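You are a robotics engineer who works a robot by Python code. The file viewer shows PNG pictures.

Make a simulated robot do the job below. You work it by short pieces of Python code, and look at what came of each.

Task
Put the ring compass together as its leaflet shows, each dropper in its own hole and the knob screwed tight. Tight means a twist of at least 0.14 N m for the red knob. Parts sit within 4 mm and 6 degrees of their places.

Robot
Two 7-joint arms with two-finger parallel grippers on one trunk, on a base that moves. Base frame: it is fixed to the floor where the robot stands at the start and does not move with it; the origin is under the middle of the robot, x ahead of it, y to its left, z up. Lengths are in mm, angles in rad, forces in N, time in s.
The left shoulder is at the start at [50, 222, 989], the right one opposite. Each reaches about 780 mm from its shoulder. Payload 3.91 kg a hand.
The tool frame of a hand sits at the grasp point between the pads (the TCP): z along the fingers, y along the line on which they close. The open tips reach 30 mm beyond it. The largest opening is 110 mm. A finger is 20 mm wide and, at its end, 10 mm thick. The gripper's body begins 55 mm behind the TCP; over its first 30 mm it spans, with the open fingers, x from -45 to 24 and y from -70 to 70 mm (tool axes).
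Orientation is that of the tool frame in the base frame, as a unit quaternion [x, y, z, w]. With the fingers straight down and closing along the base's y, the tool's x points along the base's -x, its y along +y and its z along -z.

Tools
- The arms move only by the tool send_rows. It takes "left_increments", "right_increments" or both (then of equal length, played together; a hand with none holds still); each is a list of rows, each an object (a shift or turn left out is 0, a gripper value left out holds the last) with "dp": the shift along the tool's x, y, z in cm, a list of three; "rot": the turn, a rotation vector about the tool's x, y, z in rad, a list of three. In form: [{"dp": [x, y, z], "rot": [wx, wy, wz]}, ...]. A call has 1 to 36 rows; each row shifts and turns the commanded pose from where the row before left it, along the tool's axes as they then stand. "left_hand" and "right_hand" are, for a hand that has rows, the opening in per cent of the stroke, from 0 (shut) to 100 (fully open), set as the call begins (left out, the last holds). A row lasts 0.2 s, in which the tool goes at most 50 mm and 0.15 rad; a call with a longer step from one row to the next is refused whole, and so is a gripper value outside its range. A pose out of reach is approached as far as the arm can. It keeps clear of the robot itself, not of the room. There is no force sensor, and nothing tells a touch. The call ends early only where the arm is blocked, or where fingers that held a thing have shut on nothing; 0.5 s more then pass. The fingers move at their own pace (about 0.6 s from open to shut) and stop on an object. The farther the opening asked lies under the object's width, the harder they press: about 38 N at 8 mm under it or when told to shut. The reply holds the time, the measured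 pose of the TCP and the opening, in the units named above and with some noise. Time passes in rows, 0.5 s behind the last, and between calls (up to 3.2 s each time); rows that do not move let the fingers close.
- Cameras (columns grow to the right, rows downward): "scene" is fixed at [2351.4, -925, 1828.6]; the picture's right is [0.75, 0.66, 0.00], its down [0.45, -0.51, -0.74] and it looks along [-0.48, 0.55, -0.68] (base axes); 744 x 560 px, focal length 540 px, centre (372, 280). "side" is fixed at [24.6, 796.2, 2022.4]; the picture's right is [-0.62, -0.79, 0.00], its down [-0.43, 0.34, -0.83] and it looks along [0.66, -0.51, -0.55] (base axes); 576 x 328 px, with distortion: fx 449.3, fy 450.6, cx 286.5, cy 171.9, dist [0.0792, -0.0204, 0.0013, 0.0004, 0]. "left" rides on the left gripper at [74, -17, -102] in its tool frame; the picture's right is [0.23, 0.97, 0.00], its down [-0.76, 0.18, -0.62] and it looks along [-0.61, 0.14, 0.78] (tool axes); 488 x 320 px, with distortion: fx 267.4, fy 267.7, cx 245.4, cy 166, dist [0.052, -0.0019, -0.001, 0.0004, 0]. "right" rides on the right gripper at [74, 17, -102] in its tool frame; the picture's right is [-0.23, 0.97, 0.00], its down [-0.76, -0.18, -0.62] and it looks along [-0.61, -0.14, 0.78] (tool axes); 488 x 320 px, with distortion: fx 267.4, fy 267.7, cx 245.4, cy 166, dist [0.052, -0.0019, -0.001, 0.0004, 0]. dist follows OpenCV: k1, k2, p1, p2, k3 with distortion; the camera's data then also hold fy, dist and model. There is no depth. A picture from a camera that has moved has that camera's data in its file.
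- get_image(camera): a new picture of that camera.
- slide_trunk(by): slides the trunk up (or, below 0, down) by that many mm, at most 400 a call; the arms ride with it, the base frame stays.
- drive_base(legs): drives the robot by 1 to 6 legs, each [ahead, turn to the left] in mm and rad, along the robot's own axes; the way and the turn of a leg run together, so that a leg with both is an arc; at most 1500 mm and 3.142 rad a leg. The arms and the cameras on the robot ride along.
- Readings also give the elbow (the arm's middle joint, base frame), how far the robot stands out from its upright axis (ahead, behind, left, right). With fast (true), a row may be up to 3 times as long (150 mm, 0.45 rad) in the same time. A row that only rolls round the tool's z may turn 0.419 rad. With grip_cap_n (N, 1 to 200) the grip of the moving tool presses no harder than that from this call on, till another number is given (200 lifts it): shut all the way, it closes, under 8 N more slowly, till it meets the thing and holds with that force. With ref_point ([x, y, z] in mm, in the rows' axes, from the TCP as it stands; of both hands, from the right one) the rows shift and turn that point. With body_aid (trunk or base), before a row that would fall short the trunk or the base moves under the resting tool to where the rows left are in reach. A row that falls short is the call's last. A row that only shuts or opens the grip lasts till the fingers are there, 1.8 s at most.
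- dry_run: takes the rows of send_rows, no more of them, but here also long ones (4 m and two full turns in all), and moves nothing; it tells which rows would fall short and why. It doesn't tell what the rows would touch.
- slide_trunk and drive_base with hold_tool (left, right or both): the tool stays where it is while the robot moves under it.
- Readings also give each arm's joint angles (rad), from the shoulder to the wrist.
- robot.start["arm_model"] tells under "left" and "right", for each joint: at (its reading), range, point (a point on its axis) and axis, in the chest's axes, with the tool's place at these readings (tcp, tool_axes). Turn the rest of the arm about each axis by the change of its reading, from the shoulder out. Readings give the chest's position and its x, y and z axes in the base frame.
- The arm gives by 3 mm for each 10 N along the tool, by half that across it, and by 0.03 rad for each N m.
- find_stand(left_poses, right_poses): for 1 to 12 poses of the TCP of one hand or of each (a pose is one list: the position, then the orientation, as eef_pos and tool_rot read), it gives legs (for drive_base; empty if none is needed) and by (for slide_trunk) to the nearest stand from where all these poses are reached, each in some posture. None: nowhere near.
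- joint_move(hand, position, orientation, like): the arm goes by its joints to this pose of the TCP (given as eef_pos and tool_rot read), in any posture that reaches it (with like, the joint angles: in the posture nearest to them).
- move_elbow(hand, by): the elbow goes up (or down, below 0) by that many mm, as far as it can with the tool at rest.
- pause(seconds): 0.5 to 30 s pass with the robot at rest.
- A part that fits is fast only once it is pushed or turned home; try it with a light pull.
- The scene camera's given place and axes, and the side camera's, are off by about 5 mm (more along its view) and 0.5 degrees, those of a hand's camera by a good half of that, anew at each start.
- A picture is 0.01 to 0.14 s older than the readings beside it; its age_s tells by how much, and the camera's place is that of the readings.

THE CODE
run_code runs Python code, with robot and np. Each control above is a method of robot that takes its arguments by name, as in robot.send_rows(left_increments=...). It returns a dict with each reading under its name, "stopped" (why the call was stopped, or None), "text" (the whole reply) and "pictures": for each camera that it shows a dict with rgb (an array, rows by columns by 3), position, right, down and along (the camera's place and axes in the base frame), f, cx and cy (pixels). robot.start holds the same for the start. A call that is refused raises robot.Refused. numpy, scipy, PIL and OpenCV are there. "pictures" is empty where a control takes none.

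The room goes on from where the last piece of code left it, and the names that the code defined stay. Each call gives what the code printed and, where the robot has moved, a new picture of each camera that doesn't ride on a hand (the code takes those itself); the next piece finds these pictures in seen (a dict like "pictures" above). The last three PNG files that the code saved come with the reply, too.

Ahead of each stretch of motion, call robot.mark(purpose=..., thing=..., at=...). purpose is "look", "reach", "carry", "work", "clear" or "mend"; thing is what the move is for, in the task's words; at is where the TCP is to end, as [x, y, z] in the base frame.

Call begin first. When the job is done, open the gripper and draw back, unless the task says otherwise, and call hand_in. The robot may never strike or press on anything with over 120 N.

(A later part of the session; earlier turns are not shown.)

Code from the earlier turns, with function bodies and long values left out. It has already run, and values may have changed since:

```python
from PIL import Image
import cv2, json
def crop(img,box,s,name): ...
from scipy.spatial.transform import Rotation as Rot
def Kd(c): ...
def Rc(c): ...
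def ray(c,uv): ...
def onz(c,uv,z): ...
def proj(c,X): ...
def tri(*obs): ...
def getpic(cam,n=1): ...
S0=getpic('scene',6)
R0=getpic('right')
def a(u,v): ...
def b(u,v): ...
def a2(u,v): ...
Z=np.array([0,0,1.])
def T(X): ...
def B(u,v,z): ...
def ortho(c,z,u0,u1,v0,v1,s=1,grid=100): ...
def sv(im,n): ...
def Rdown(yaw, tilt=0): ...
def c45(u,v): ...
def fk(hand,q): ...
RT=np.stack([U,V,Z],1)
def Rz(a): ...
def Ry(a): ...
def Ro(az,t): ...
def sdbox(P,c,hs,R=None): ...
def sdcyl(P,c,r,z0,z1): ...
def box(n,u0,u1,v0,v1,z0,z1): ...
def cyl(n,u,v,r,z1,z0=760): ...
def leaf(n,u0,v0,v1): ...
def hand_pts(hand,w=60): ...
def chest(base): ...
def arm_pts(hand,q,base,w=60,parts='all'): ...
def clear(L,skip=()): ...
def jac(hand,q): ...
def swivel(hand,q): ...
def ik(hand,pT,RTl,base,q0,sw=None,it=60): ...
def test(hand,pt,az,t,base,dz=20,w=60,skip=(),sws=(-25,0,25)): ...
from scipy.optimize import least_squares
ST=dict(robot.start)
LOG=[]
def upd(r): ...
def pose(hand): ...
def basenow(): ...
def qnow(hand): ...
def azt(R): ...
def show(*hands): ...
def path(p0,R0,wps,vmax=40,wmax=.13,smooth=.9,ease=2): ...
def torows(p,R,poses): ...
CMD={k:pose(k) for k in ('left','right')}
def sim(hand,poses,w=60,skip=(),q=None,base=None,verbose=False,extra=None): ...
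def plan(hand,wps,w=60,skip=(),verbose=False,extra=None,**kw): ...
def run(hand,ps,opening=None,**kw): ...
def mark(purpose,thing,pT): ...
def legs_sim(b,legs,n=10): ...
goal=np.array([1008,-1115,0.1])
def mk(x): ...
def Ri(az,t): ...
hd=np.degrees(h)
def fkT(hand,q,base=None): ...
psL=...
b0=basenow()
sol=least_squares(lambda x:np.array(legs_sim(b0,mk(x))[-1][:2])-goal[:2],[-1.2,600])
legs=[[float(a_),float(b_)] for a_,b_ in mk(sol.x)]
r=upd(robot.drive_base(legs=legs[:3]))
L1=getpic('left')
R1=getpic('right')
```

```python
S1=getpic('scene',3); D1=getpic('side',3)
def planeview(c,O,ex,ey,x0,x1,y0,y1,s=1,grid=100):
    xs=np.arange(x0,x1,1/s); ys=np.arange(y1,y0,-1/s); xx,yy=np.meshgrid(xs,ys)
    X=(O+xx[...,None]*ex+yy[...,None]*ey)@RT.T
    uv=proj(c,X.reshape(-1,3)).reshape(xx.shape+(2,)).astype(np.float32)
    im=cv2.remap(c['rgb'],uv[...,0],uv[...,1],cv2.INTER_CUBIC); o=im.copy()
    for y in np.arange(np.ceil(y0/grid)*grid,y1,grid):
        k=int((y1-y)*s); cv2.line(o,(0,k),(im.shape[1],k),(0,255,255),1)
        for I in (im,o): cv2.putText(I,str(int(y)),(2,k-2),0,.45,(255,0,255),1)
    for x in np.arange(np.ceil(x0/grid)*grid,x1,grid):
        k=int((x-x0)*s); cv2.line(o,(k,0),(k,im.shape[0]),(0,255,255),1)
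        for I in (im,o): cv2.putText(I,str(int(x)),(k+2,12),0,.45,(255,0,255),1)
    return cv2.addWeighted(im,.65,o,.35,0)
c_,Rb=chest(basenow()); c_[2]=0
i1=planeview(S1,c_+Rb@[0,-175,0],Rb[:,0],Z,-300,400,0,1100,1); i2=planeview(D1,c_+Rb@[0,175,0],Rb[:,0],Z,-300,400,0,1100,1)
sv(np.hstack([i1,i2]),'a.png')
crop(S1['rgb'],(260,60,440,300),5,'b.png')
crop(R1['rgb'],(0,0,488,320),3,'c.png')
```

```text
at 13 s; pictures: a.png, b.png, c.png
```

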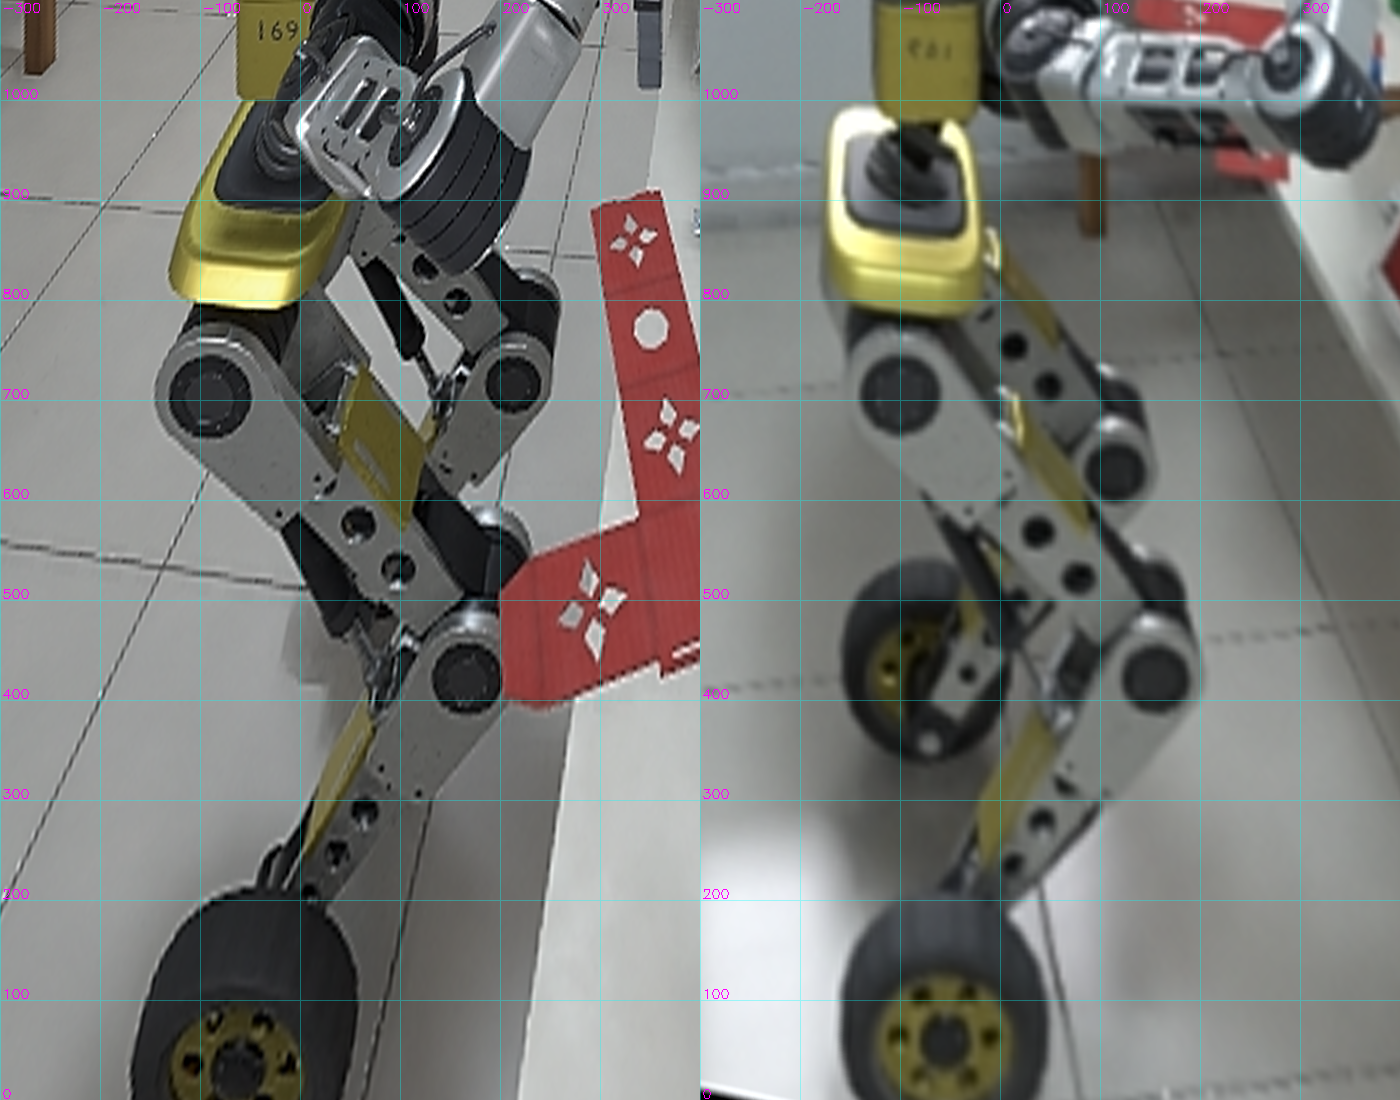

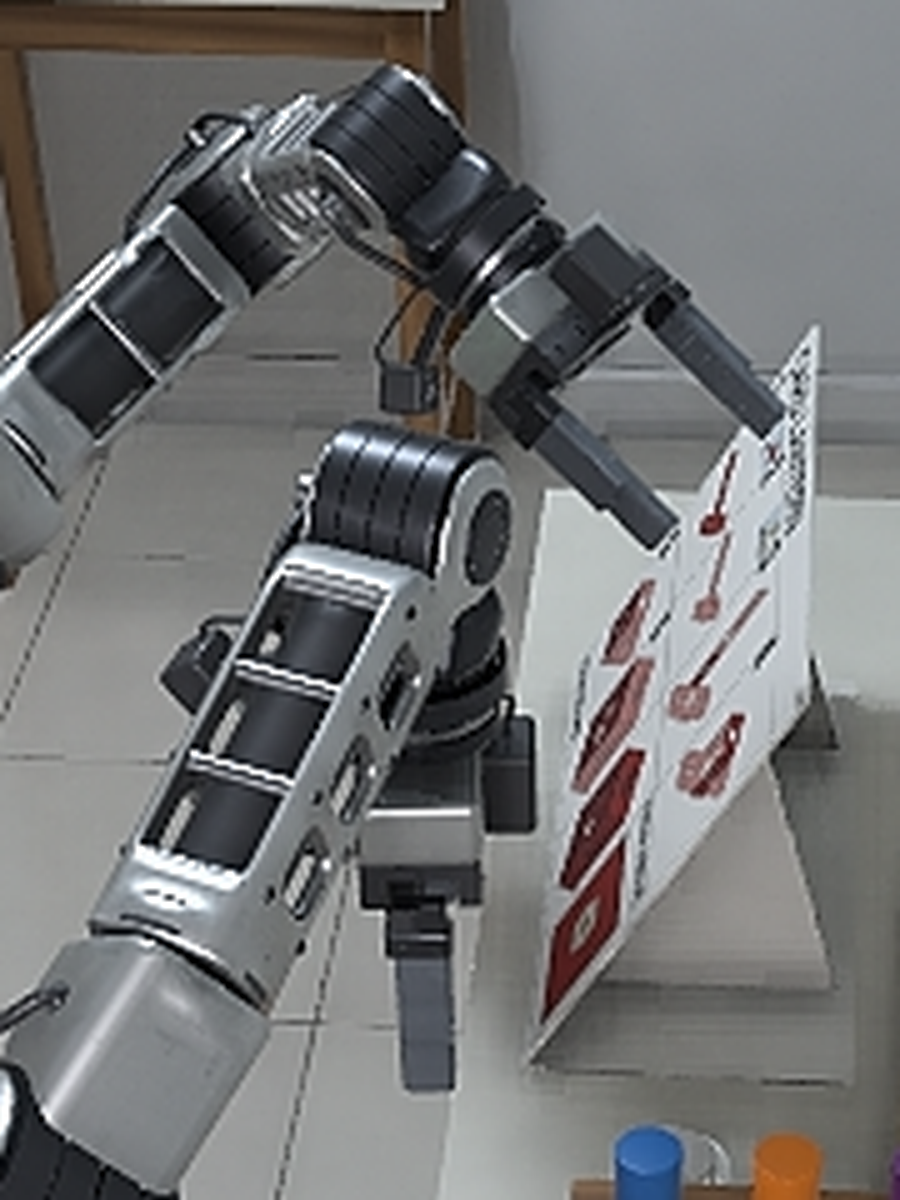

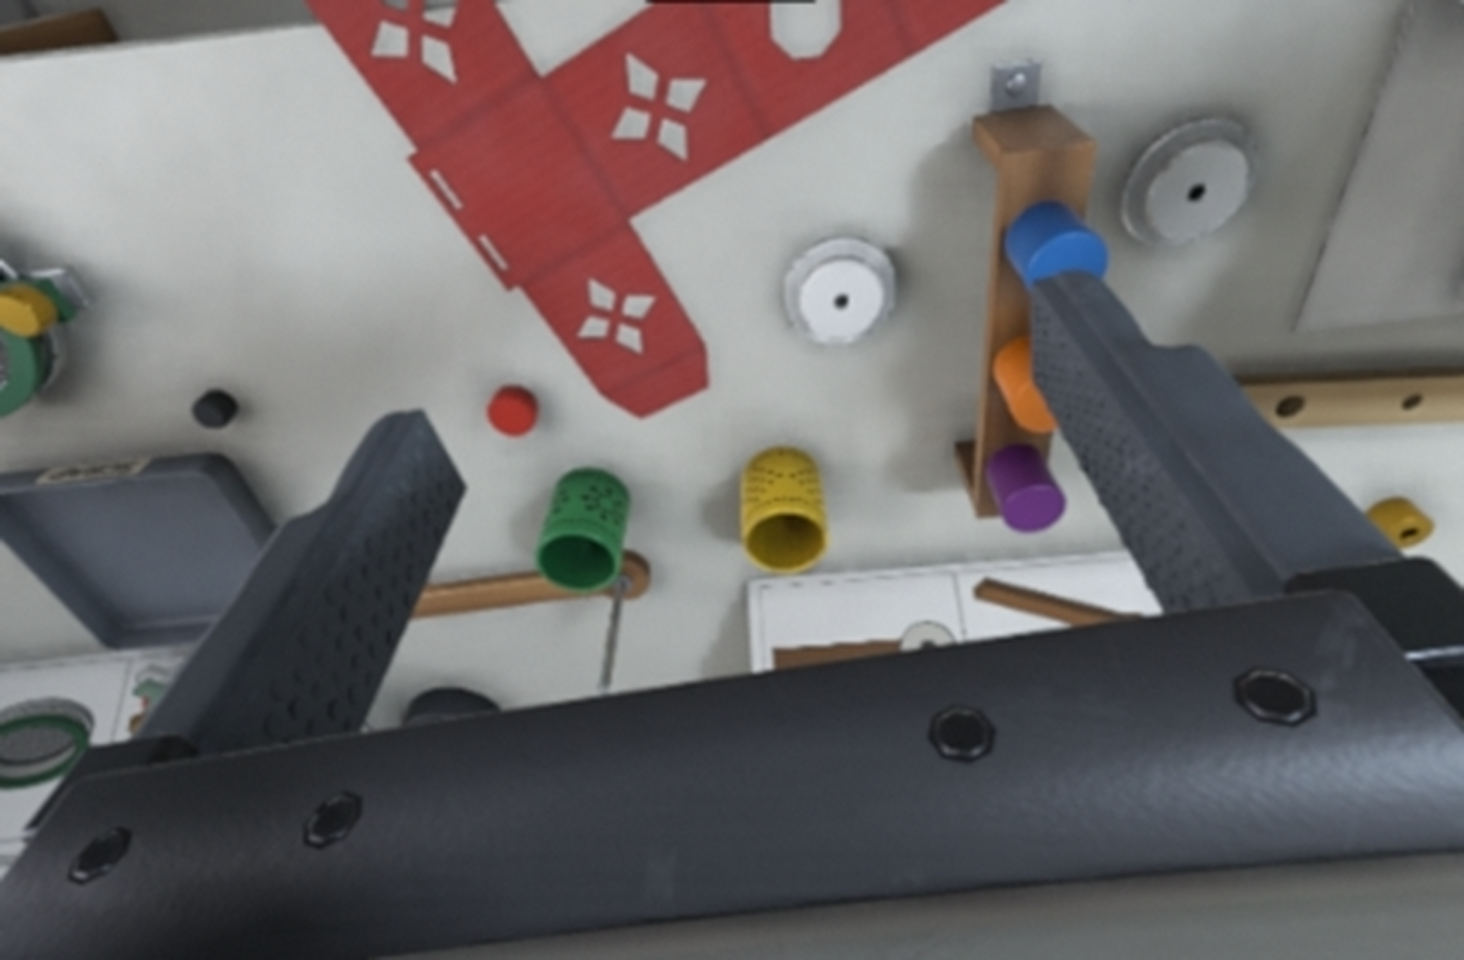

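```python
mark('reach','foot of the ring compass',[1378,-1288,1140])
r=upd(robot.drive_base(legs=[[185,0]])); show(); print(r['text'][-120:])
R2=getpic('right',3); S2=getpic('scene',2); L2=getpic('left')
crop(R2['rgb'],(0,0,488,320),3,'c.png')
Rf=Ro(-18,50); Fc=np.array([1714,-1633,785.]); gF=Fc-18*Rf[:,2]
preF=gF-Rf[:,2]*75+Z*35
ps=plan('right',[([1480,-1500,1060],Ro(85,15)),(preF,Rf)],w=110,verbose=True,smooth=3)
```

```text
left [1462.43 -964.   1190.5 ] (np.float64(155.53), np.float64(-55.12), np.float64(0.17)) open 110.2 q [ 2.07  0.81 -1.31  1.91 -1.62  1.26 -2.42] sw -5 clear (131.8, 'lanternL', 75)
right [ 1375.32 -1287.82  1140.8 ] (np.float64(-174.49), np.float64(0.04), np.float64(0.11)) open 109.9 q [ 2.27  0.84 -1.51  1.78 -0.95  2.01 -2.04] sw -1 clear (230.1, 'orange', 90)
base [1011.797, -1114.066, 0.097, 1058.1] t 19.4 stopped None
osition: [1479.5, -275.6, 1058.1]
chest axes: [[0.7334, 0.6798, -0.0005], [-0.6798, 0.7334, 0.0], [0.0004, 0.0004, 1.0]]
0 [ 158. -382. 1070.] [142.   0.  -0.] [ 2.97 -0.4  -0.78  1.6  -0.74  0.5   0.29] 62 863.7 (252.4, 'blue', 0)
1 [ 178. -400. 1070.] [141.   0.  -0.] [ 2.97 -0.4  -0.79  1.61 -0.72  0.49  0.29] 62 838.0 (252.4, 'blue', 0)
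2 [ 209. -425. 1070.] [140.   1.  -0.] [ 2.97 -0.4  -0.79  1.61 -0.7   0.49  0.29] 62 800.0 (252.4, 'blue', 0)
3 [ 239. -451. 1070.] [139.   1.  -0.] [ 2.97 -0.4  -0.8   1.62 -0.68  0.5   0.29] 62 762.1 (252.4, 'blue', 0)
4 [ 270. -477. 1069.] [138.   1.  -1.] [ 2.97 -0.4  -0.8   1.62 -0.66  0.5   0.29] 63 724.4 (252.4, 'blue', 0)
5 [ 300. -503. 1069.] [136.   2.  -1.] [ 2.97 -0.4  -0.8   1.62 -0.63  0.52  0.29] 63 686.9 (252.4, 'blue', 0)
6 [ 331. -529. 1069.] [135.   2.  -1.] [ 2.97 -0.4  -0.8   1.62 -0.61  0.53  0.29] 63 649.6 (252.4, 'blue', 0)
7 [ 362. -555. 1069.] [134.   2.  -1.] [ 2.97 -0.4  -0.81  1.62 -0.59  0.55  0.29] 63 612.5 (252.4, 'blue', 0)
8 [ 392. -580. 1068.] [132.   3.  -1.] [ 2.97 -0.4  -0.81  1.62 -0.57  0.57  0.29] 63 575.6 (252.4, 'blue', 0)
9 [ 423. -606. 1068.] [131.   3.  -1.] [ 2.97 -0.4  -0.82  1.62 -0.55  0.59  0.29] 63 539.2 (252.4, 'blue', 0)
10 [ 453. -632. 1068.] [130.   3.  -1.] [ 2.97 -0.4  -0.81  1.63 -0.59  0.62  0.35] 63 501.5 (252.4, 'blue', 0)
11 [ 484. -658. 1068.] [128.   4.  -1.] [ 2.97 -0.4  -0.81  1.63 -0.58  0.64  0.36] 63 465.1 (252.4, 'blue', 0)
12 [ 514. -684. 1067.] [127.   4.  -2.] [ 2.97 -0.4  -0.81  1.64 -0.59  0.67  0.4 ] 63 428.3 (252.4, 'blue', 0)
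13 [ 545. -709. 1067.] [126.   4.  -2.] [ 2.97 -0.4  -0.81  1.64 -0.6   0.7   0.42] 63 392.1 (252.4, 'blue', 0)
14 [ 575. -735. 1067.] [124.   5.  -2.] [ 2.97 -0.4  -0.8   1.65 -0.62  0.73  0.48] 63 355.4 (252.4, 'blue', 0)
15 [ 606. -761. 1067.] [123.   5.  -2.] [ 2.97 -0.4  -0.8   1.66 -0.62  0.77  0.49] 63 319.8 (252.4, 'blue', 0)
16 [ 637. -787. 1067.] [122.   5.  -2.] [ 2.97 -0.4  -0.79  1.67 -0.65  0.81  0.55] 63 283.5 (252.4, 'blue', 0)
17 [ 667. -813. 1066.] [120.   6.  -2.] [ 2.97 -0.4  -0.78  1.68 -0.65  0.84  0.58] 63 248.4 (252.4, 'blue', 0)
18 [ 698. -839. 1066.] [119.   6.  -2.] [ 2.97 -0.4  -0.87  1.64 -0.49  0.92  0.42] 64 208.8 (252.4, 'blue', 0)
19 [ 728. -864. 1066.] [118.   6.  -2.] [ 2.97 -0.4  -0.87  1.64 -0.5   0.96  0.44] 64 173.6 (252.4, 'blue', 0)
20 [ 759. -890. 1066.] [116.   7.  -2.] [ 2.97 -0.4  -0.87  1.65 -0.5   1.    0.47] 64 138.6 (252.4, 'blue', 0)
21 [ 789. -916. 1065.] [115.   7.  -2.] [ 2.97 -0.4  -0.87  1.66 -0.51  1.04  0.5 ] 64 103.9 (252.4, 'blue', 0)
22 [ 820. -942. 1065.] [114.   8.  -2.] [ 2.97 -0.4  -0.87  1.67 -0.51  1.08  0.53] 64 69.4 (252.4, 'blue', 0)
23 [ 850. -968. 1065.] [112.   8.  -2.] [ 2.97 -0.4  -0.87  1.69 -0.52  1.12  0.56] 64 35.2 (252.4, 'blue', 0)
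24 [ 881. -994. 1065.] [111.   8.  -2.] [ 2.97 -0.4  -0.87  1.71 -0.53  1.15  0.6 ] 64 1.3 (252.4, 'blue', 0)
25 [  911. -1019.  1064.] [110.   9.  -2.] [ 2.89 -0.3  -0.91  1.86 -0.53  1.12  0.62] 64 0.0 (252.4, 'blue', 0)
26 [  942. -1045.  1064.] [108.   9.  -2.] [ 2.81 -0.19 -0.94  2.01 -0.54  1.11  0.64] 63 0.0 (252.4, 'blue', 0)
27 [  973. -1071.  1064.] [107.   9.  -2.] [ 2.73 -0.08 -0.97  2.14 -0.54  1.11  0.65] 62 0.0 (252.4, 'blue', 0)
28 [ 1003. -1097.  1064.] [106.  10.  -2.] [ 2.64  0.04 -0.98  2.25 -0.54  1.13  0.65] 60 0.0 (252.4, 'blue', 0)
29 [ 1034. -1123.  1063.] [104.  10.  -2.] [ 2.55  0.18 -0.99  2.35 -0.54  1.17  0.63] 56 0.0 (238.3, 'blue', 89)
30 [ 1064. -1148.  1063.] [103.  10.  -2.] [ 2.46  0.32 -0.99  2.43 -0.54  1.24  0.59] 50 0.0 (211.5, 'blue', 89)
31 [ 1095. -1174.  1063.] [102.  11.  -2.] [ 2.35  0.48 -0.98  2.49 -0.54  1.33  0.52] 40 0.1 (189.5, 'blue', 89)
32 [ 1125. -1200.  1063.] [100.  11.  -2.] [ 2.38  0.7  -1.1   2.51 -0.49  1.38  0.32] 33 2.0 (174.8, 'blue', 89)
33 [ 1156. -1226.  1063.] [99. 11. -1.] [ 2.53  0.92 -1.35  2.51 -0.47  1.42  0.06] 25 4.0 (167.5, 'blue', 89)
34 [ 1186. -1252.  1062.] [98. 12. -1.] [ 2.46  1.07 -1.39  2.51 -0.55  1.53 -0.04] 8 0.0 (163.8, 'blue', 90)
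35 [ 1217. -1278.  1062.] [96. 12. -1.] [ 2.4   1.19 -1.44  2.46 -0.63  1.63 -0.15] -3 0.0 (169.6, 'blue', 90)
36 [ 1247. -1303.  1062.] [95. 13. -1.] [ 2.34  1.28 -1.47  2.4  -0.72  1.72 -0.27] -10 0.1 (183.1, 'blue', 90)
37 [ 1278. -1329.  1061.] [94. 13. -1.] [ 2.3   1.34 -1.51  2.31 -0.81  1.78 -0.39] -13 0.1 (198.9, 'orange', 90)
38 [ 1308. -1354.  1061.] [92. 13. -1.] [ 2.26  1.38 -1.54  2.21 -0.89  1.83 -0.5 ] -15 0.0 (206.4, 'yellow', 89)
39 [ 1338. -1379.  1060.] [91. 14. -1.] [ 2.22  1.39 -1.57  2.1  -0.97  1.85 -0.61] -16 0.0 (201.3, 'green', 89)
40 [ 1366. -1404.  1059.] [89. 14. -1.] [ 2.19  1.39 -1.59  1.98 -1.04  1.87 -0.71] -16 0.0 (183.6, 'axle', 89)
41 [ 1394. -1427.  1057.] [87. 15. -1.] [ 2.17  1.38 -1.61  1.86 -1.09  1.87 -0.8 ] -15 0.0 (163.6, 'axle', 89)
42 [ 1420. -1448.  1053.] [84. 15. -2.] [ 2.14  1.36 -1.63  1.74 -1.14  1.85 -0.86] -15 0.0 (149.7, 'axle', 89)
43 [ 1444. -1468.  1049.] [81. 16. -2.] [ 2.12  1.34 -1.64  1.64 -1.19  1.83 -0.91] -14 0.0 (141.9, 'axle', 89)
44 [ 1465. -1485.  1043.] [77. 17. -3.] [ 2.1   1.33 -1.66  1.55 -1.22  1.78 -0.93] -13 0.0 (138.5, 'axle', 90)
45 [ 1484. -1499.  1035.] [72. 19. -4.] [ 2.07  1.32 -1.67  1.48 -1.24  1.72 -0.93] -13 0.0 (138.8, 'axle', 90)
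46 [ 1501. -1512.  1026.] [66. 21. -5.] [ 2.05  1.32 -1.68  1.44 -1.26  1.65 -0.9 ] -12 0.0 (141.1, 'axle', 78)
47 [ 1515. -1523.  1015.] [60. 23. -6.] [ 2.02  1.33 -1.69  1.42 -1.28  1.56 -0.85] -10 0.0 (122.9, 'axle', 78)
48 [ 1529. -1532.  1004.] [53. 25. -7.] [ 2.    1.35 -1.71  1.41 -1.31  1.46 -0.78] -9 0.0 (105.7, 'axle', 78)
49 [ 1541. -1541.   992.] [46. 28. -8.] [ 1.97  1.37 -1.72  1.42 -1.33  1.36 -0.69] -8 0.0 (90.4, 'axle', 78)
50 [ 1553. -1549.   980.] [39. 31. -8.] [ 1.94  1.38 -1.74  1.42 -1.37  1.25 -0.6 ] -6 0.0 (78.5, 'axle', 78)
51 [ 1565. -1557.   967.] [32. 33. -8.] [ 1.91  1.39 -1.76  1.43 -1.41  1.15 -0.48] -4 0.0 (72.2, 'axle', 78)
52 [ 1577. -1565.   955.] [25. 36. -8.] [ 1.88  1.39 -1.78  1.44 -1.46  1.04 -0.35] -2 0.0 (71.9, 'axle', 77)
53 [ 1588. -1572.   942.] [17. 39. -8.] [ 1.85  1.39 -1.8   1.44 -1.53  0.94 -0.2 ] 0 0.0 (78.8, 'axle', 77)
54 [ 1600. -1580.   930.] [10. 41. -7.] [ 1.82  1.38 -1.83  1.44 -1.62  0.84 -0.03] 2 0.0 (79.7, 'sieveL', 89)
55 [ 1612. -1588.   917.] [ 3. 44. -5.] [ 1.79  1.35 -1.86  1.42 -1.72  0.76  0.16] 5 0.0 (67.0, 'sieveL', 89)
56 [ 1623. -1596.   905.] [-4. 46. -4.] [ 1.76  1.32 -1.88  1.4  -1.84  0.7   0.38] 7 0.0 (55.6, 'sieveL', 90)
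57 [ 1635. -1603.   892.] [-11.  48.  -2.] [ 1.72  1.28 -1.9   1.36 -1.98  0.65  0.62] 10 0.0 (46.2, 'sieveL', 90)
58 [ 1642. -1608.   884.] [-16.  49.  -1.] [ 1.69  1.25 -1.91  1.33 -2.07  0.64  0.78] 12 0.0 (41.0, 'sieveL', 90)
59 [ 1646. -1611.   880.] [-18.  50.   0.] [ 1.67  1.23 -1.91  1.31 -2.11  0.63  0.86] 12 0.0 (38.9, 'sieveL', 90)
sim right 60 rows worst (38.9, 'sieveL', 90, 59) err 863.7 q end [ 1.67  1.23 -1.91  1.31 -2.11  0.63  0.86] sw 12
at 19 s; pictures: scene, side, c.png
```

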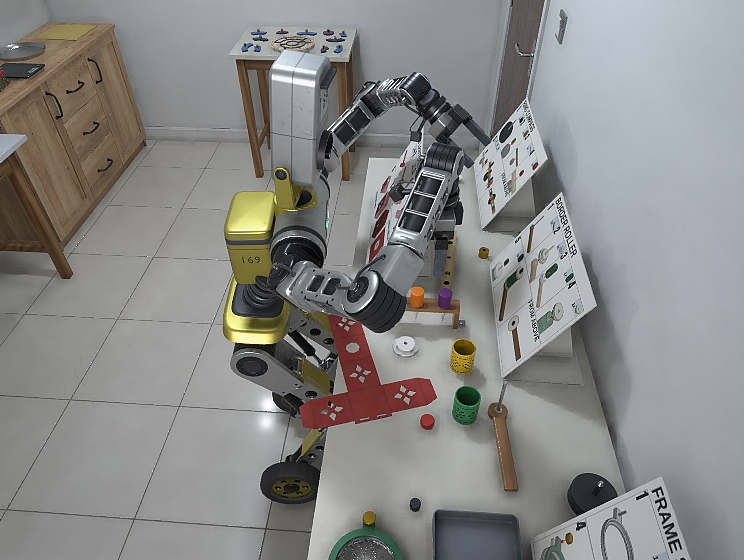

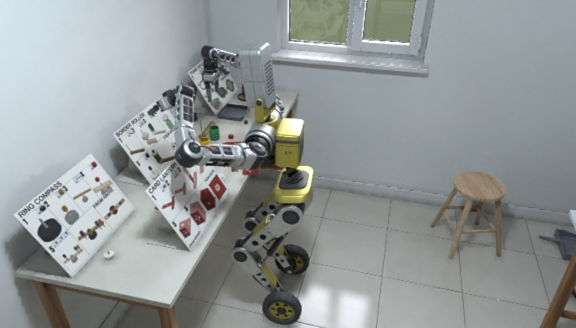

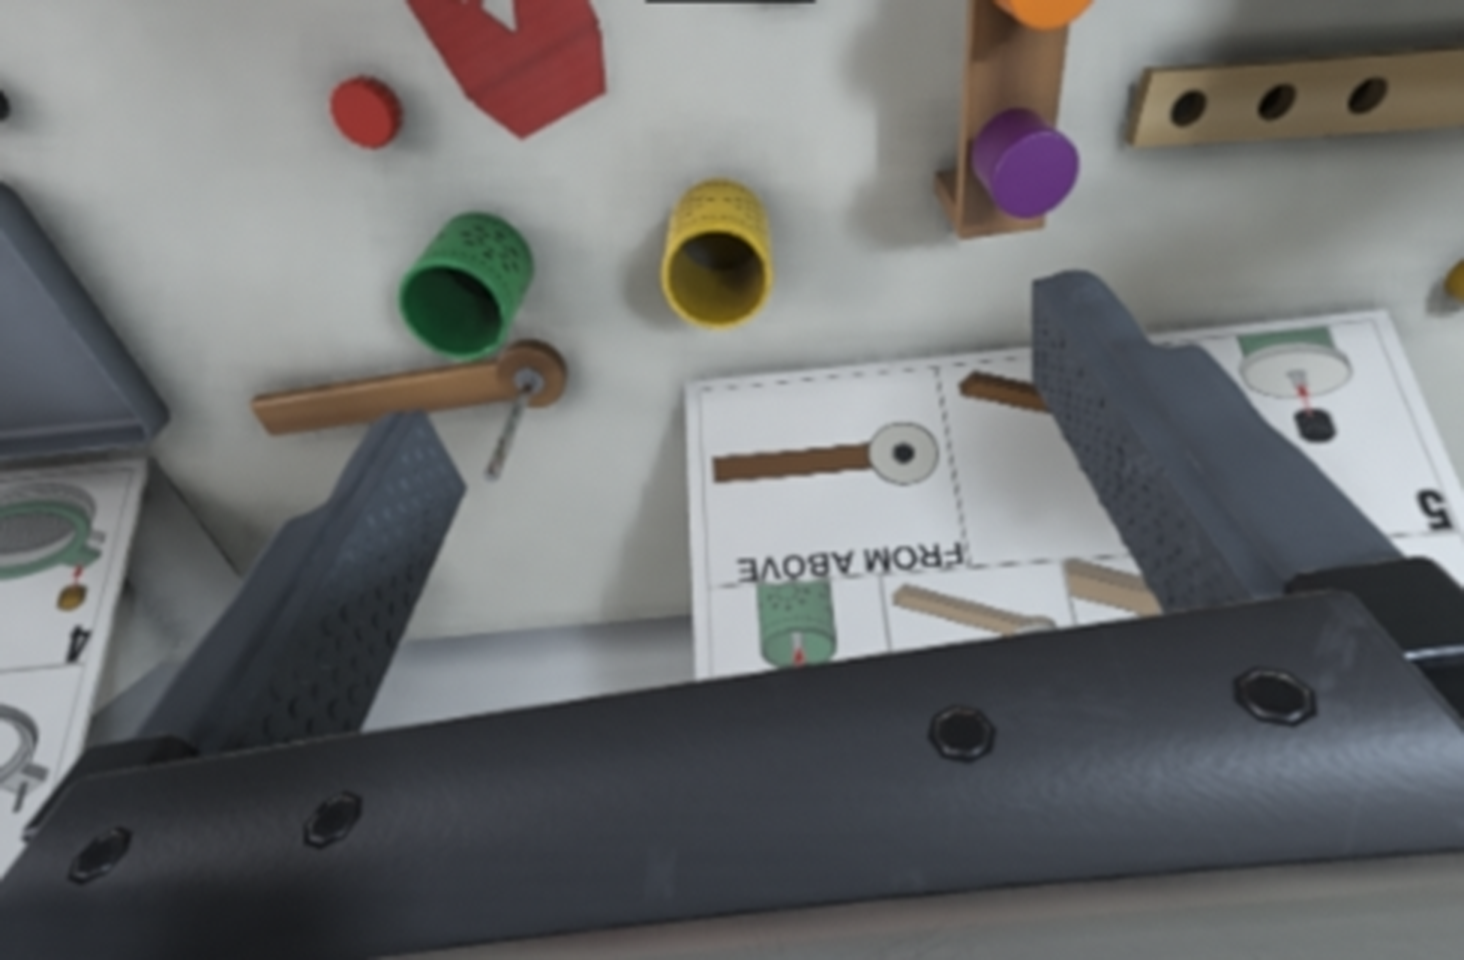

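```python
def sync():
    for k in ('left','right'): CMD[k]=pose(k)
sync()
bx=(270,290,450,450)
ims=[np.array(Image.fromarray(c['rgb']).crop(bx).resize((720,640),Image.BICUBIC)) for c in (S0,S1,S2)]
df=lambda a_,b_:np.clip(128+2*(a_.astype(int)-b_),0,255).astype(np.uint8)
sv(np.vstack([np.hstack([ims[1],ims[2]]),np.hstack([df(ims[1],ims[0]),df(ims[2],ims[0])])]),'a.png')
D2=getpic('side',3); crop(D2['rgb'],(200,120,340,328),6,'b.png')
print(LOG[-1]['text'])
```

```text
time_s: 19.4
left_eef_pos: [1747.7, 116.4, 1190.5]
left_tool_rot: [-0.099, 0.881, 0.05, 0.46]
left_opening: 110.2
left_joint angles: [2.072, 0.805, -1.307, 1.911, -1.621, 1.265, -2.424]
left_elbow: [1364.9, 200.9, 1170.8]
right_eef_pos: [1874.1, -194.2, 1140.8]
right_tool_rot: [-0.364, 0.931, -0.001, 0.0]
right_opening: 109.9
right_joint angles: [2.265, 0.838, -1.508, 1.777, -0.949, 2.009, -2.044]
right_elbow: [1929.5, -444.3, 1196.6]
trunk travel left (down, up): [-301.0, 181.0]
robot x, y, heading: [1483.1, -273.0, 0.746]
stands out: [523.0, 293.0, 489.0, 493.0]
chest position: [1479.5, -275.6, 1058.1]
chest axes: [[0.7334, 0.6798, -0.0005], [-0.6798, 0.7334, 0.0], [0.0004, 0.0004, 1.0]]
at 19 s; pictures: a.png, b.png
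```

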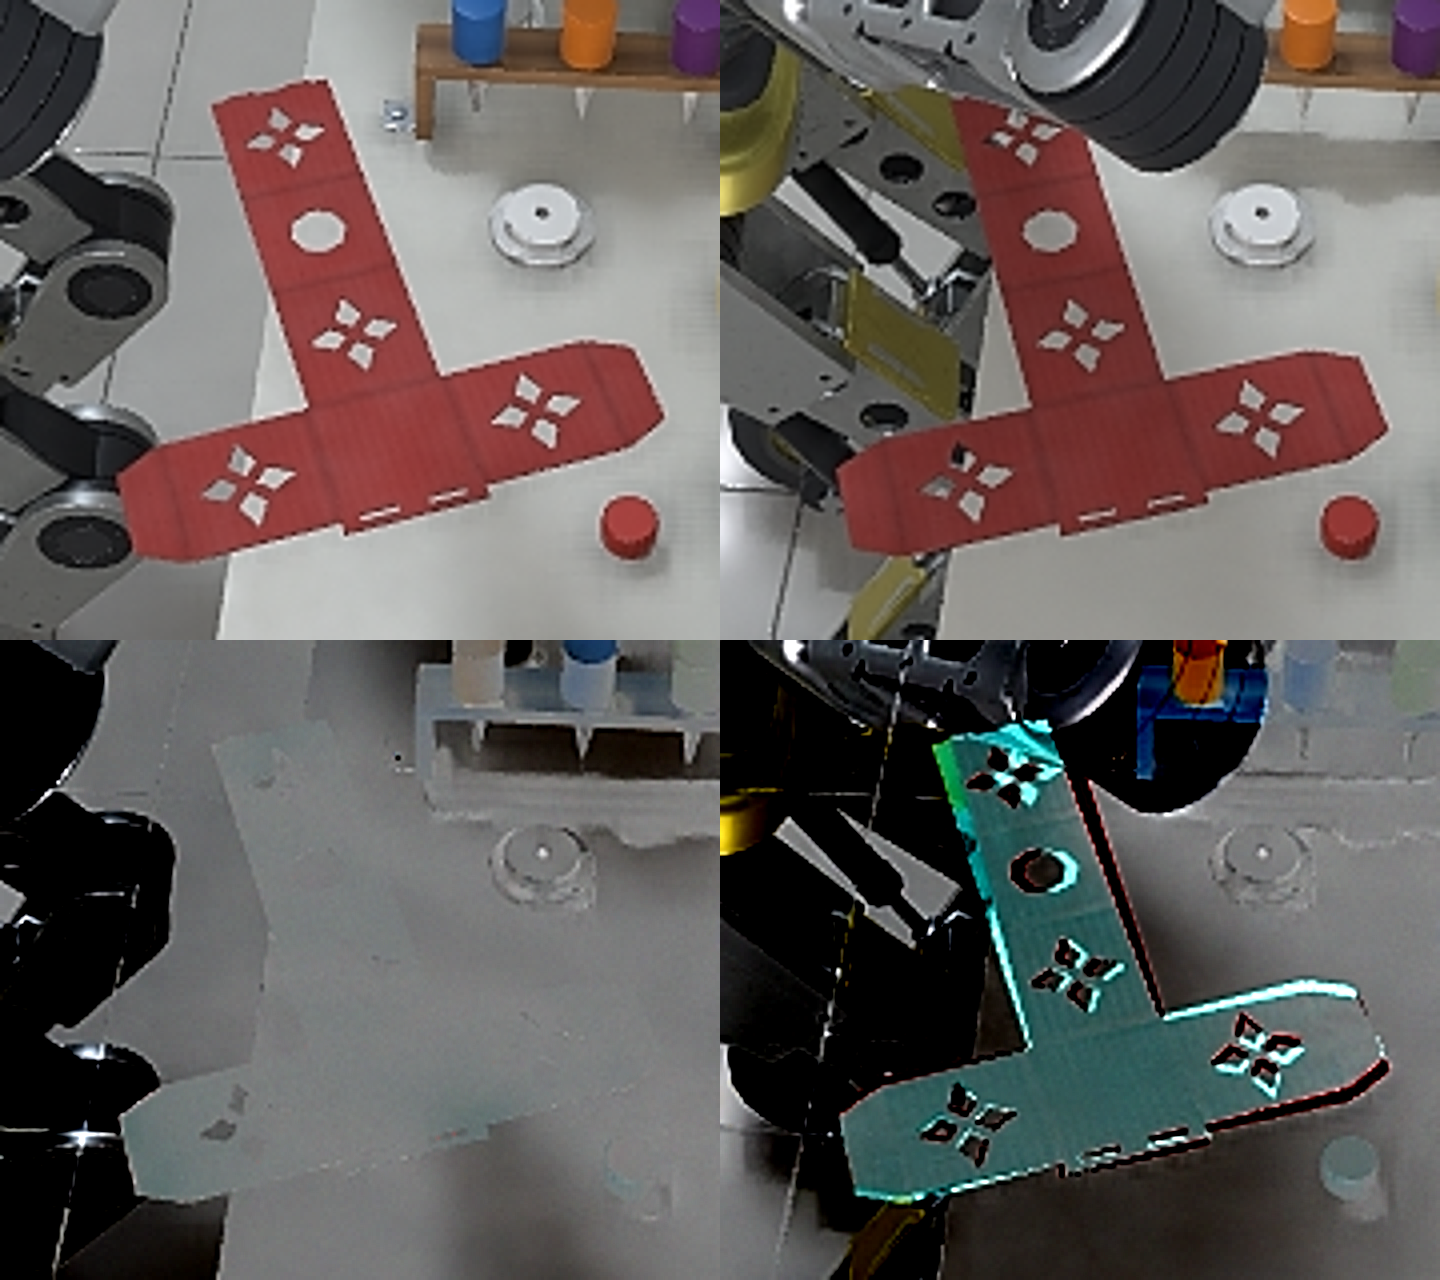

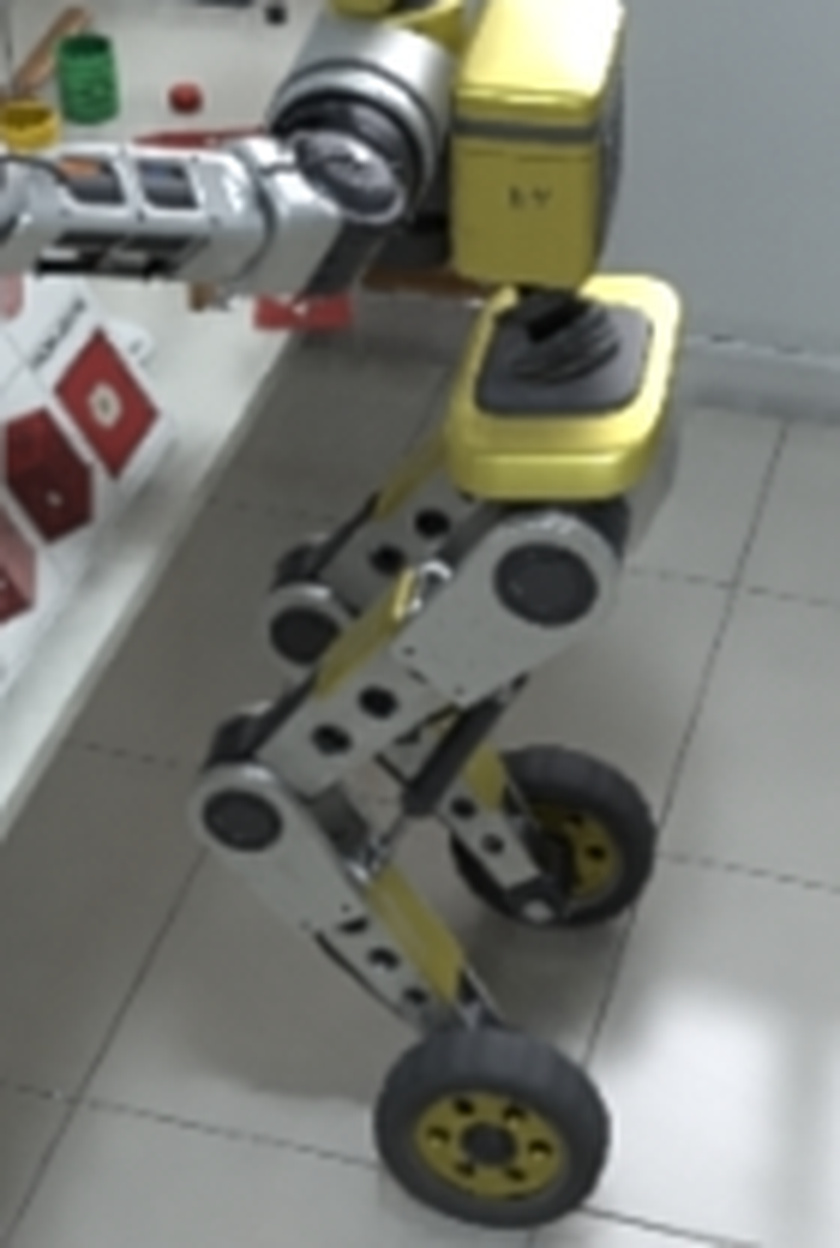

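```python
def hand_pts(hand,w=60):
    s=-1 if hand=='left' else 1; L=[]
    for z in (-150,-125): L.append([0,0,z,40])
    for y in np.linspace(-62,62,7):
        for z in (-65,-80,-95):
            for x in (-14,14): L.append([x,y,z,11])
    for y in (-12,12):
        for z in (-65,-80,-95): L.append([-35,y,z,11])
    L+= [[78,17*s,-108,22],[55,12*s,-128,14]]
    for sg in (-1,1):
        for z,t in ((25,5),(15,5),(0,6),(-15,7),(-30,8),(-45,9)):
            for x in (-5,5): L.append([x,sg*(w/2+t),z,t])
    return np.array(L,float)
ps=plan('right',[([1500,-1480,1060],Ro(75,20)),(preF,Rf)],w=110,verbose=True,smooth=3,wmax=.145)
```

```text
0 [ 1378. -1292.  1139.] [-177.    0.   -0.] [ 2.27  0.84 -1.52  1.76 -0.95  2.01 -2.02] -1 0.0 (231.3, 'orange', 84)
1 [ 1384. -1302.  1135.] [178.   1.  -1.] [ 2.27  0.87 -1.54  1.75 -0.96  2.   -1.97] -2 0.0 (231.0, 'orange', 84)
2 [ 1393. -1315.  1129.] [170.   2.  -2.] [ 2.26  0.91 -1.57  1.73 -0.97  1.99 -1.89] -3 0.0 (230.2, 'purple', 83)
3 [ 1402. -1329.  1123.] [162.   4.  -3.] [ 2.25  0.94 -1.6   1.71 -0.98  1.98 -1.82] -4 0.0 (230.1, 'purple', 84)
4 [ 1411. -1343.  1118.] [154.   5.  -4.] [ 2.25  0.98 -1.62  1.68 -1.    1.97 -1.74] -5 0.0 (231.5, 'purple', 84)
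5 [ 1420. -1357.  1112.] [146.   7.  -5.] [ 2.24  1.01 -1.64  1.65 -1.01  1.96 -1.67] -6 0.0 (235.3, 'purple', 84)
6 [ 1429. -1371.  1106.] [138.   8.  -5.] [ 2.24  1.04 -1.67  1.62 -1.02  1.94 -1.59] -7 0.0 (231.9, 'axle', 83)
7 [ 1438. -1384.  1100.] [130.  10.  -5.] [ 2.23  1.07 -1.69  1.59 -1.04  1.93 -1.52] -7 0.0 (214.4, 'axle', 83)
8 [ 1447. -1398.  1094.] [122.  12.  -5.] [ 2.22  1.09 -1.7   1.56 -1.05  1.91 -1.45] -8 0.0 (198.3, 'axle', 83)
9 [ 1456. -1412.  1088.] [114.  13.  -5.] [ 2.21  1.11 -1.72  1.52 -1.07  1.88 -1.37] -8 0.0 (183.7, 'axle', 83)
10 [ 1465. -1425.  1081.] [106.  15.  -5.] [ 2.21  1.14 -1.74  1.49 -1.08  1.86 -1.29] -8 0.0 (171.2, 'axle', 83)
11 [ 1475. -1439.  1074.] [98. 17. -4.] [ 2.2   1.16 -1.75  1.46 -1.1   1.82 -1.22] -8 0.0 (161.0, 'axle', 83)
12 [ 1484. -1452.  1067.] [90. 18. -4.] [ 2.19  1.18 -1.77  1.43 -1.11  1.78 -1.14] -8 0.0 (152.8, 'axle', 83)
13 [ 1494. -1465.  1058.] [83. 20. -4.] [ 2.17  1.2  -1.78  1.41 -1.13  1.73 -1.06] -8 0.0 (146.5, 'axle', 83)
14 [ 1505. -1477.  1048.] [75. 21. -4.] [ 2.16  1.23 -1.79  1.4  -1.15  1.67 -0.98] -8 0.0 (142.9, 'axle', 83)
15 [ 1515. -1489.  1037.] [67. 23. -5.] [ 2.14  1.25 -1.8   1.4  -1.18  1.6  -0.9 ] -8 0.0 (138.8, 'axle', 71)
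16 [ 1526. -1501.  1025.] [59. 25. -5.] [ 2.12  1.28 -1.82  1.4  -1.21  1.51 -0.81] -7 0.0 (121.0, 'axle', 71)
17 [ 1538. -1512.  1012.] [52. 27. -6.] [ 2.1   1.31 -1.83  1.41 -1.24  1.41 -0.72] -6 0.0 (103.0, 'axle', 71)
18 [ 1550. -1524.   998.] [44. 30. -6.] [ 2.07  1.34 -1.85  1.42 -1.28  1.31 -0.62] -5 0.0 (86.0, 'axle', 71)
19 [ 1562. -1535.   984.] [36. 33. -6.] [ 2.05  1.36 -1.87  1.44 -1.33  1.2  -0.51] -4 0.0 (72.4, 'axle', 71)
20 [ 1574. -1546.   969.] [28. 35. -7.] [ 2.02  1.37 -1.89  1.45 -1.39  1.08 -0.38] -2 0.0 (65.5, 'axle', 71)
21 [ 1586. -1557.   954.] [20. 38. -6.] [ 1.98  1.37 -1.92  1.45 -1.46  0.97 -0.24] 0 0.0 (68.4, 'axle', 71)
22 [ 1598. -1568.   940.] [13. 41. -6.] [ 1.95  1.36 -1.95  1.45 -1.55  0.86 -0.07] 3 0.0 (79.6, 'axle', 75)
23 [ 1610. -1578.   925.] [ 5. 43. -5.] [ 1.92  1.35 -1.98  1.44 -1.66  0.76  0.13] 6 0.0 (77.6, 'sieveL', 83)
24 [ 1622. -1589.   910.] [-3. 46. -3.] [ 1.88  1.31 -2.01  1.41 -1.79  0.68  0.37] 9 0.1 (62.5, 'sieveL', 84)
25 [ 1634. -1600.   895.] [-11.  48.  -2.] [ 1.83  1.27 -2.04  1.37 -1.94  0.63  0.63] 13 0.1 (49.5, 'sieveL', 84)
26 [ 1642. -1607.   885.] [-16.  49.  -1.] [ 1.79  1.23 -2.05  1.33 -2.04  0.61  0.8 ] 15 0.0 (42.0, 'sieveL', 84)
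27 [ 1646. -1611.   880.] [-18.  50.  -0.] [ 1.77  1.21 -2.05  1.31 -2.09  0.6   0.89] 16 0.0 (38.9, 'sieveL', 84)
sim right 28 rows worst (38.9, 'sieveL', 84, 27) err 0.1 q end [ 1.77  1.21 -2.05  1.31 -2.09  0.6   0.89] sw 16
dry: every row is in reach
at 19 s; pictures: scene, side
```

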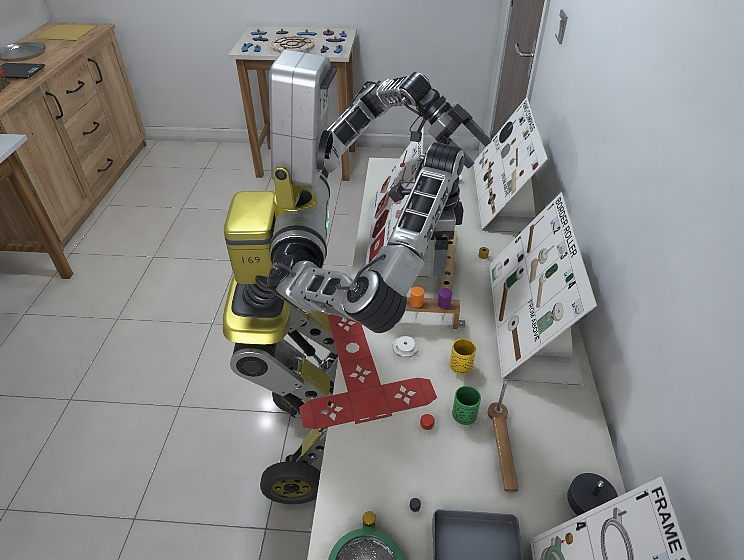

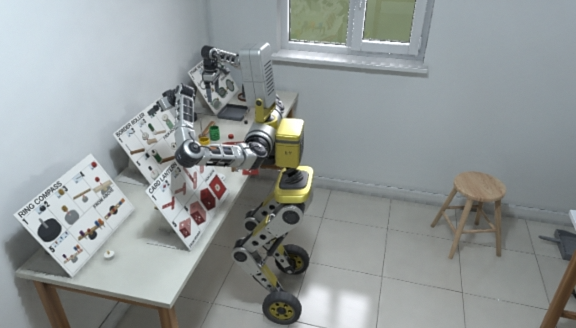

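```python
PICS={}
def snap(name,hand='right',n=3,s=3,out='c.png'):
    c=getpic(hand,n); c['tool']=pose(hand); c['cmd']=CMD[hand]; c['open']=ST[hand+'_opening']; c['hand']=hand; PICS[name]=c
    if out: crop(c['rgb'],(0,0,488,320),s,out)
    return c
mark('reach','foot of the ring compass',gF)
r=run('right',ps)
R3=snap('R3'); S3=getpic('scene',2)
p,R=pose('right'); print(R.T@(T(R3['position'])-p), R.T@RT.T@Rc(R3)); print(fkT('right',qnow('right'))[0])
```

```text
ran 28 stopped None dev [-0.5   2.63 -2.58] [-0.2 -1.1  6.5] mrad
right [ 1645.74 -1608.35   877.2 ] (np.float64(-17.63), np.float64(50.06), np.float64(0.01)) open 109.9 q [ 1.83  1.2  -2.16  1.3  -2.07  0.56  0.91] sw 19 clear (38.6, 'sieveL', 84)
base [1011.236, -1114.143, 0.097, 1058.4] t 25.5 stopped None
[  74.7    18.43 -103.48] [[-0.23 -0.76 -0.61]
 [ 0.97 -0.18 -0.14]
 [-0.   -0.62  0.78]]
[ 1645.41 -1611.63   876.2 ]
at 25 s; pictures: scene, side, c.png
```

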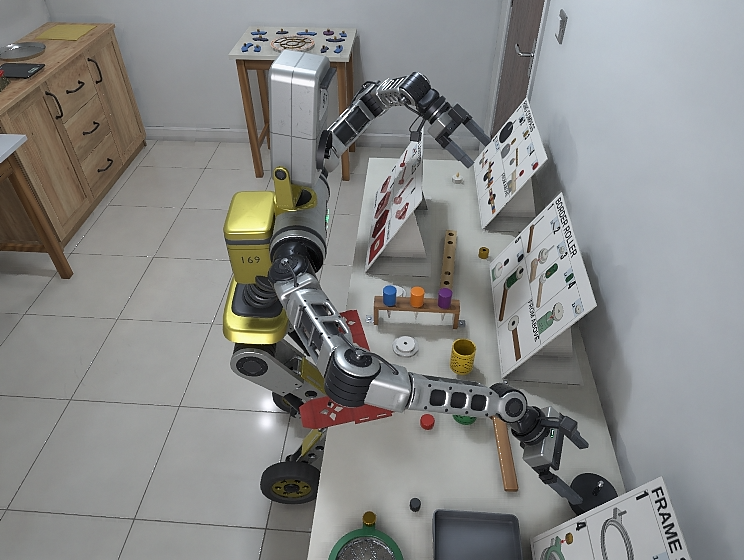

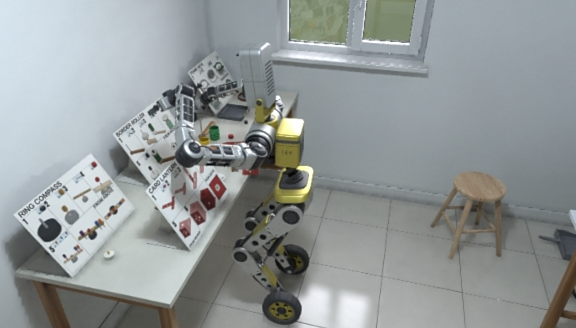

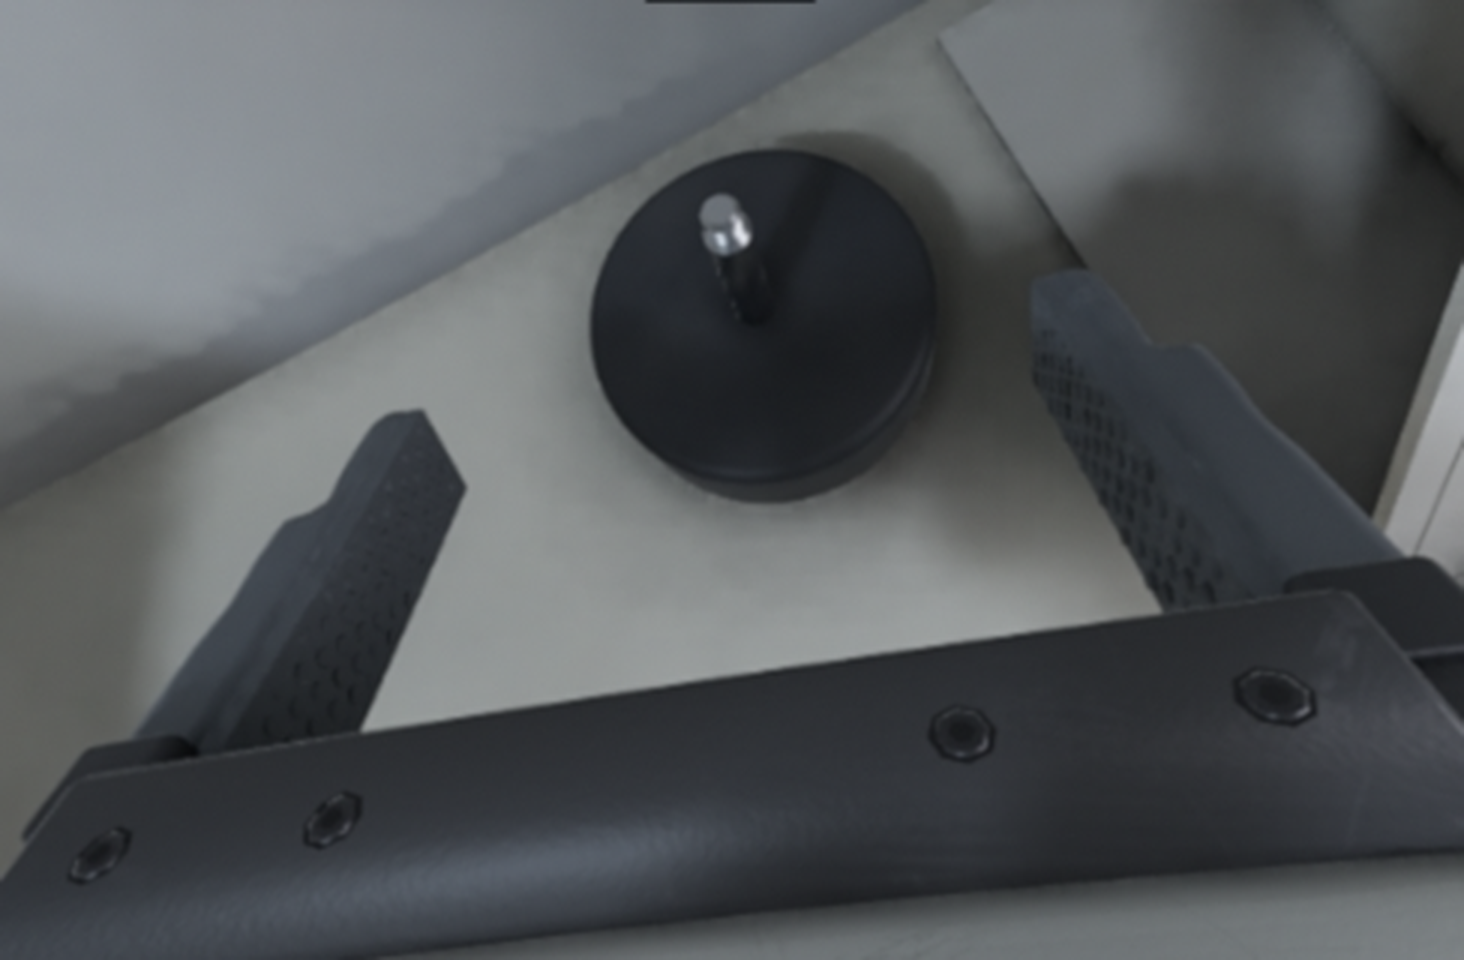

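```python
def u3(u,v,s=3,o=(0,0)): return (o[0]+(u+.5)/s-.5,o[1]+(v+.5)/s-.5)
L3=getpic('left'); print(L2['position'],L3['position'],ST['left_eef_pos'])
# nominal mounts
MR={};MP={}
for hand,s in (('right',1),('left',-1)):
    al=np.array([-.6071,-.141*s,.782]);ri=np.array([-.2259*s,.9741,0]);al/=np.linalg.norm(al);ri-=al*(ri@al);ri/=np.linalg.norm(ri)
    MR[hand]=np.stack([ri,np.cross(al,ri),al],1); MP[hand]=np.array([74,17*s,-102.])
def toolcam(hand,d=np.zeros(6)):
    c=dict(R0); Rm=Rot.from_rotvec(d[3:]).as_matrix()@MR[hand]; c.update(position=MP[hand]+d[:3],right=Rm[:,0],down=Rm[:,1],along=Rm[:,2]); return c
tc=toolcam('right')
for X,uv in (([10,-55,30],(420,411)),([-10,-55,30],(465,487)),([10,55,30],(1032,282)),([-10,55,30],(1033,375)),([24,-70,-55],(80,778)),([24,70,-55],(1340,590))): print(X,proj(tc,X),np.array(u3(*uv)))
for c,i in ((R0,None),(R1,2),(R2,3),(R3,4)):
    s=robot.start if i is None else LOG[i]; Rt=Rc(c)@MR['right'].T; pt=c['position']-Rt@MP['right']
    print(pt-s['right_eef_pos'],Rot.from_matrix(Rt@Rot.from_quat(s['right_tool_rot']).as_matrix().T).as_rotvec()*1000, T(pt))
print(CMD['right'][0])
def gam(im,g=.6): return (255*(im/255.)**g).astype(np.uint8)
def mont(items,name,size=520,cols=3):
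    ims=[np.array(Image.fromarray(im).crop((x,y,x+w,y+w)).resize((size,size),Image.BICUBIC)) for im,x,y,w in items]
    while len(ims)%cols: ims.append(ims[0]*0)
    sv(np.vstack([np.hstack(ims[i:i+cols]) for i in range(0,len(ims),cols)]),name)
mont([(gam(R0['rgb']),110,125,52),(gam(R0['rgb']),330,82,52),(gam(R3['rgb']),220,58,52),(gam(R2['rgb']),110,125,52),(gam(R2['rgb']),330,82,52),(gam(R3['rgb']),190,42,130)],'a.png')
crop(gam(S3['rgb'],.8),(490,380,630,520),8,'b.png')
```

```text
[1630.6   71.  1189.4] [1630.2   70.5 1189.6] [1747.2, 115.9, 1190.8]
[10, -55, 30] [146.9 129.1] [139.67 136.67]
[-10, -55, 30] [161.83 156.87] [154.67 162.  ]
[10, 55, 30] [347.43  86.17] [343.67  93.67]
[-10, 55, 30] [347.   120.59] [344.   124.67]
[24, -70, -55] [-13.34 251.02] [ 26.33 259.  ]
[24, 70, -55] [543.64 163.01] [446.33 196.33]
[ 2.5 -3.   1. ] [ 0.01 -0.02  0.09] [ 147.93 -377.7  1071.3 ]
[-2.21 -2.02  1.05] [1.74 1.46 1.28] [ 1190.56 -1305.92  1140.85]
[ 1.01 -0.49  0.48] [1.93 1.04 1.64] [ 1375.83 -1288.82  1141.28]
[-0.42 -1.72  1.41] [-1.21  1.88  0.63] [ 1644.37 -1609.46   878.61]
[ 1646.24 -1610.98   879.78]
at 25 s; pictures: a.png, b.png
```

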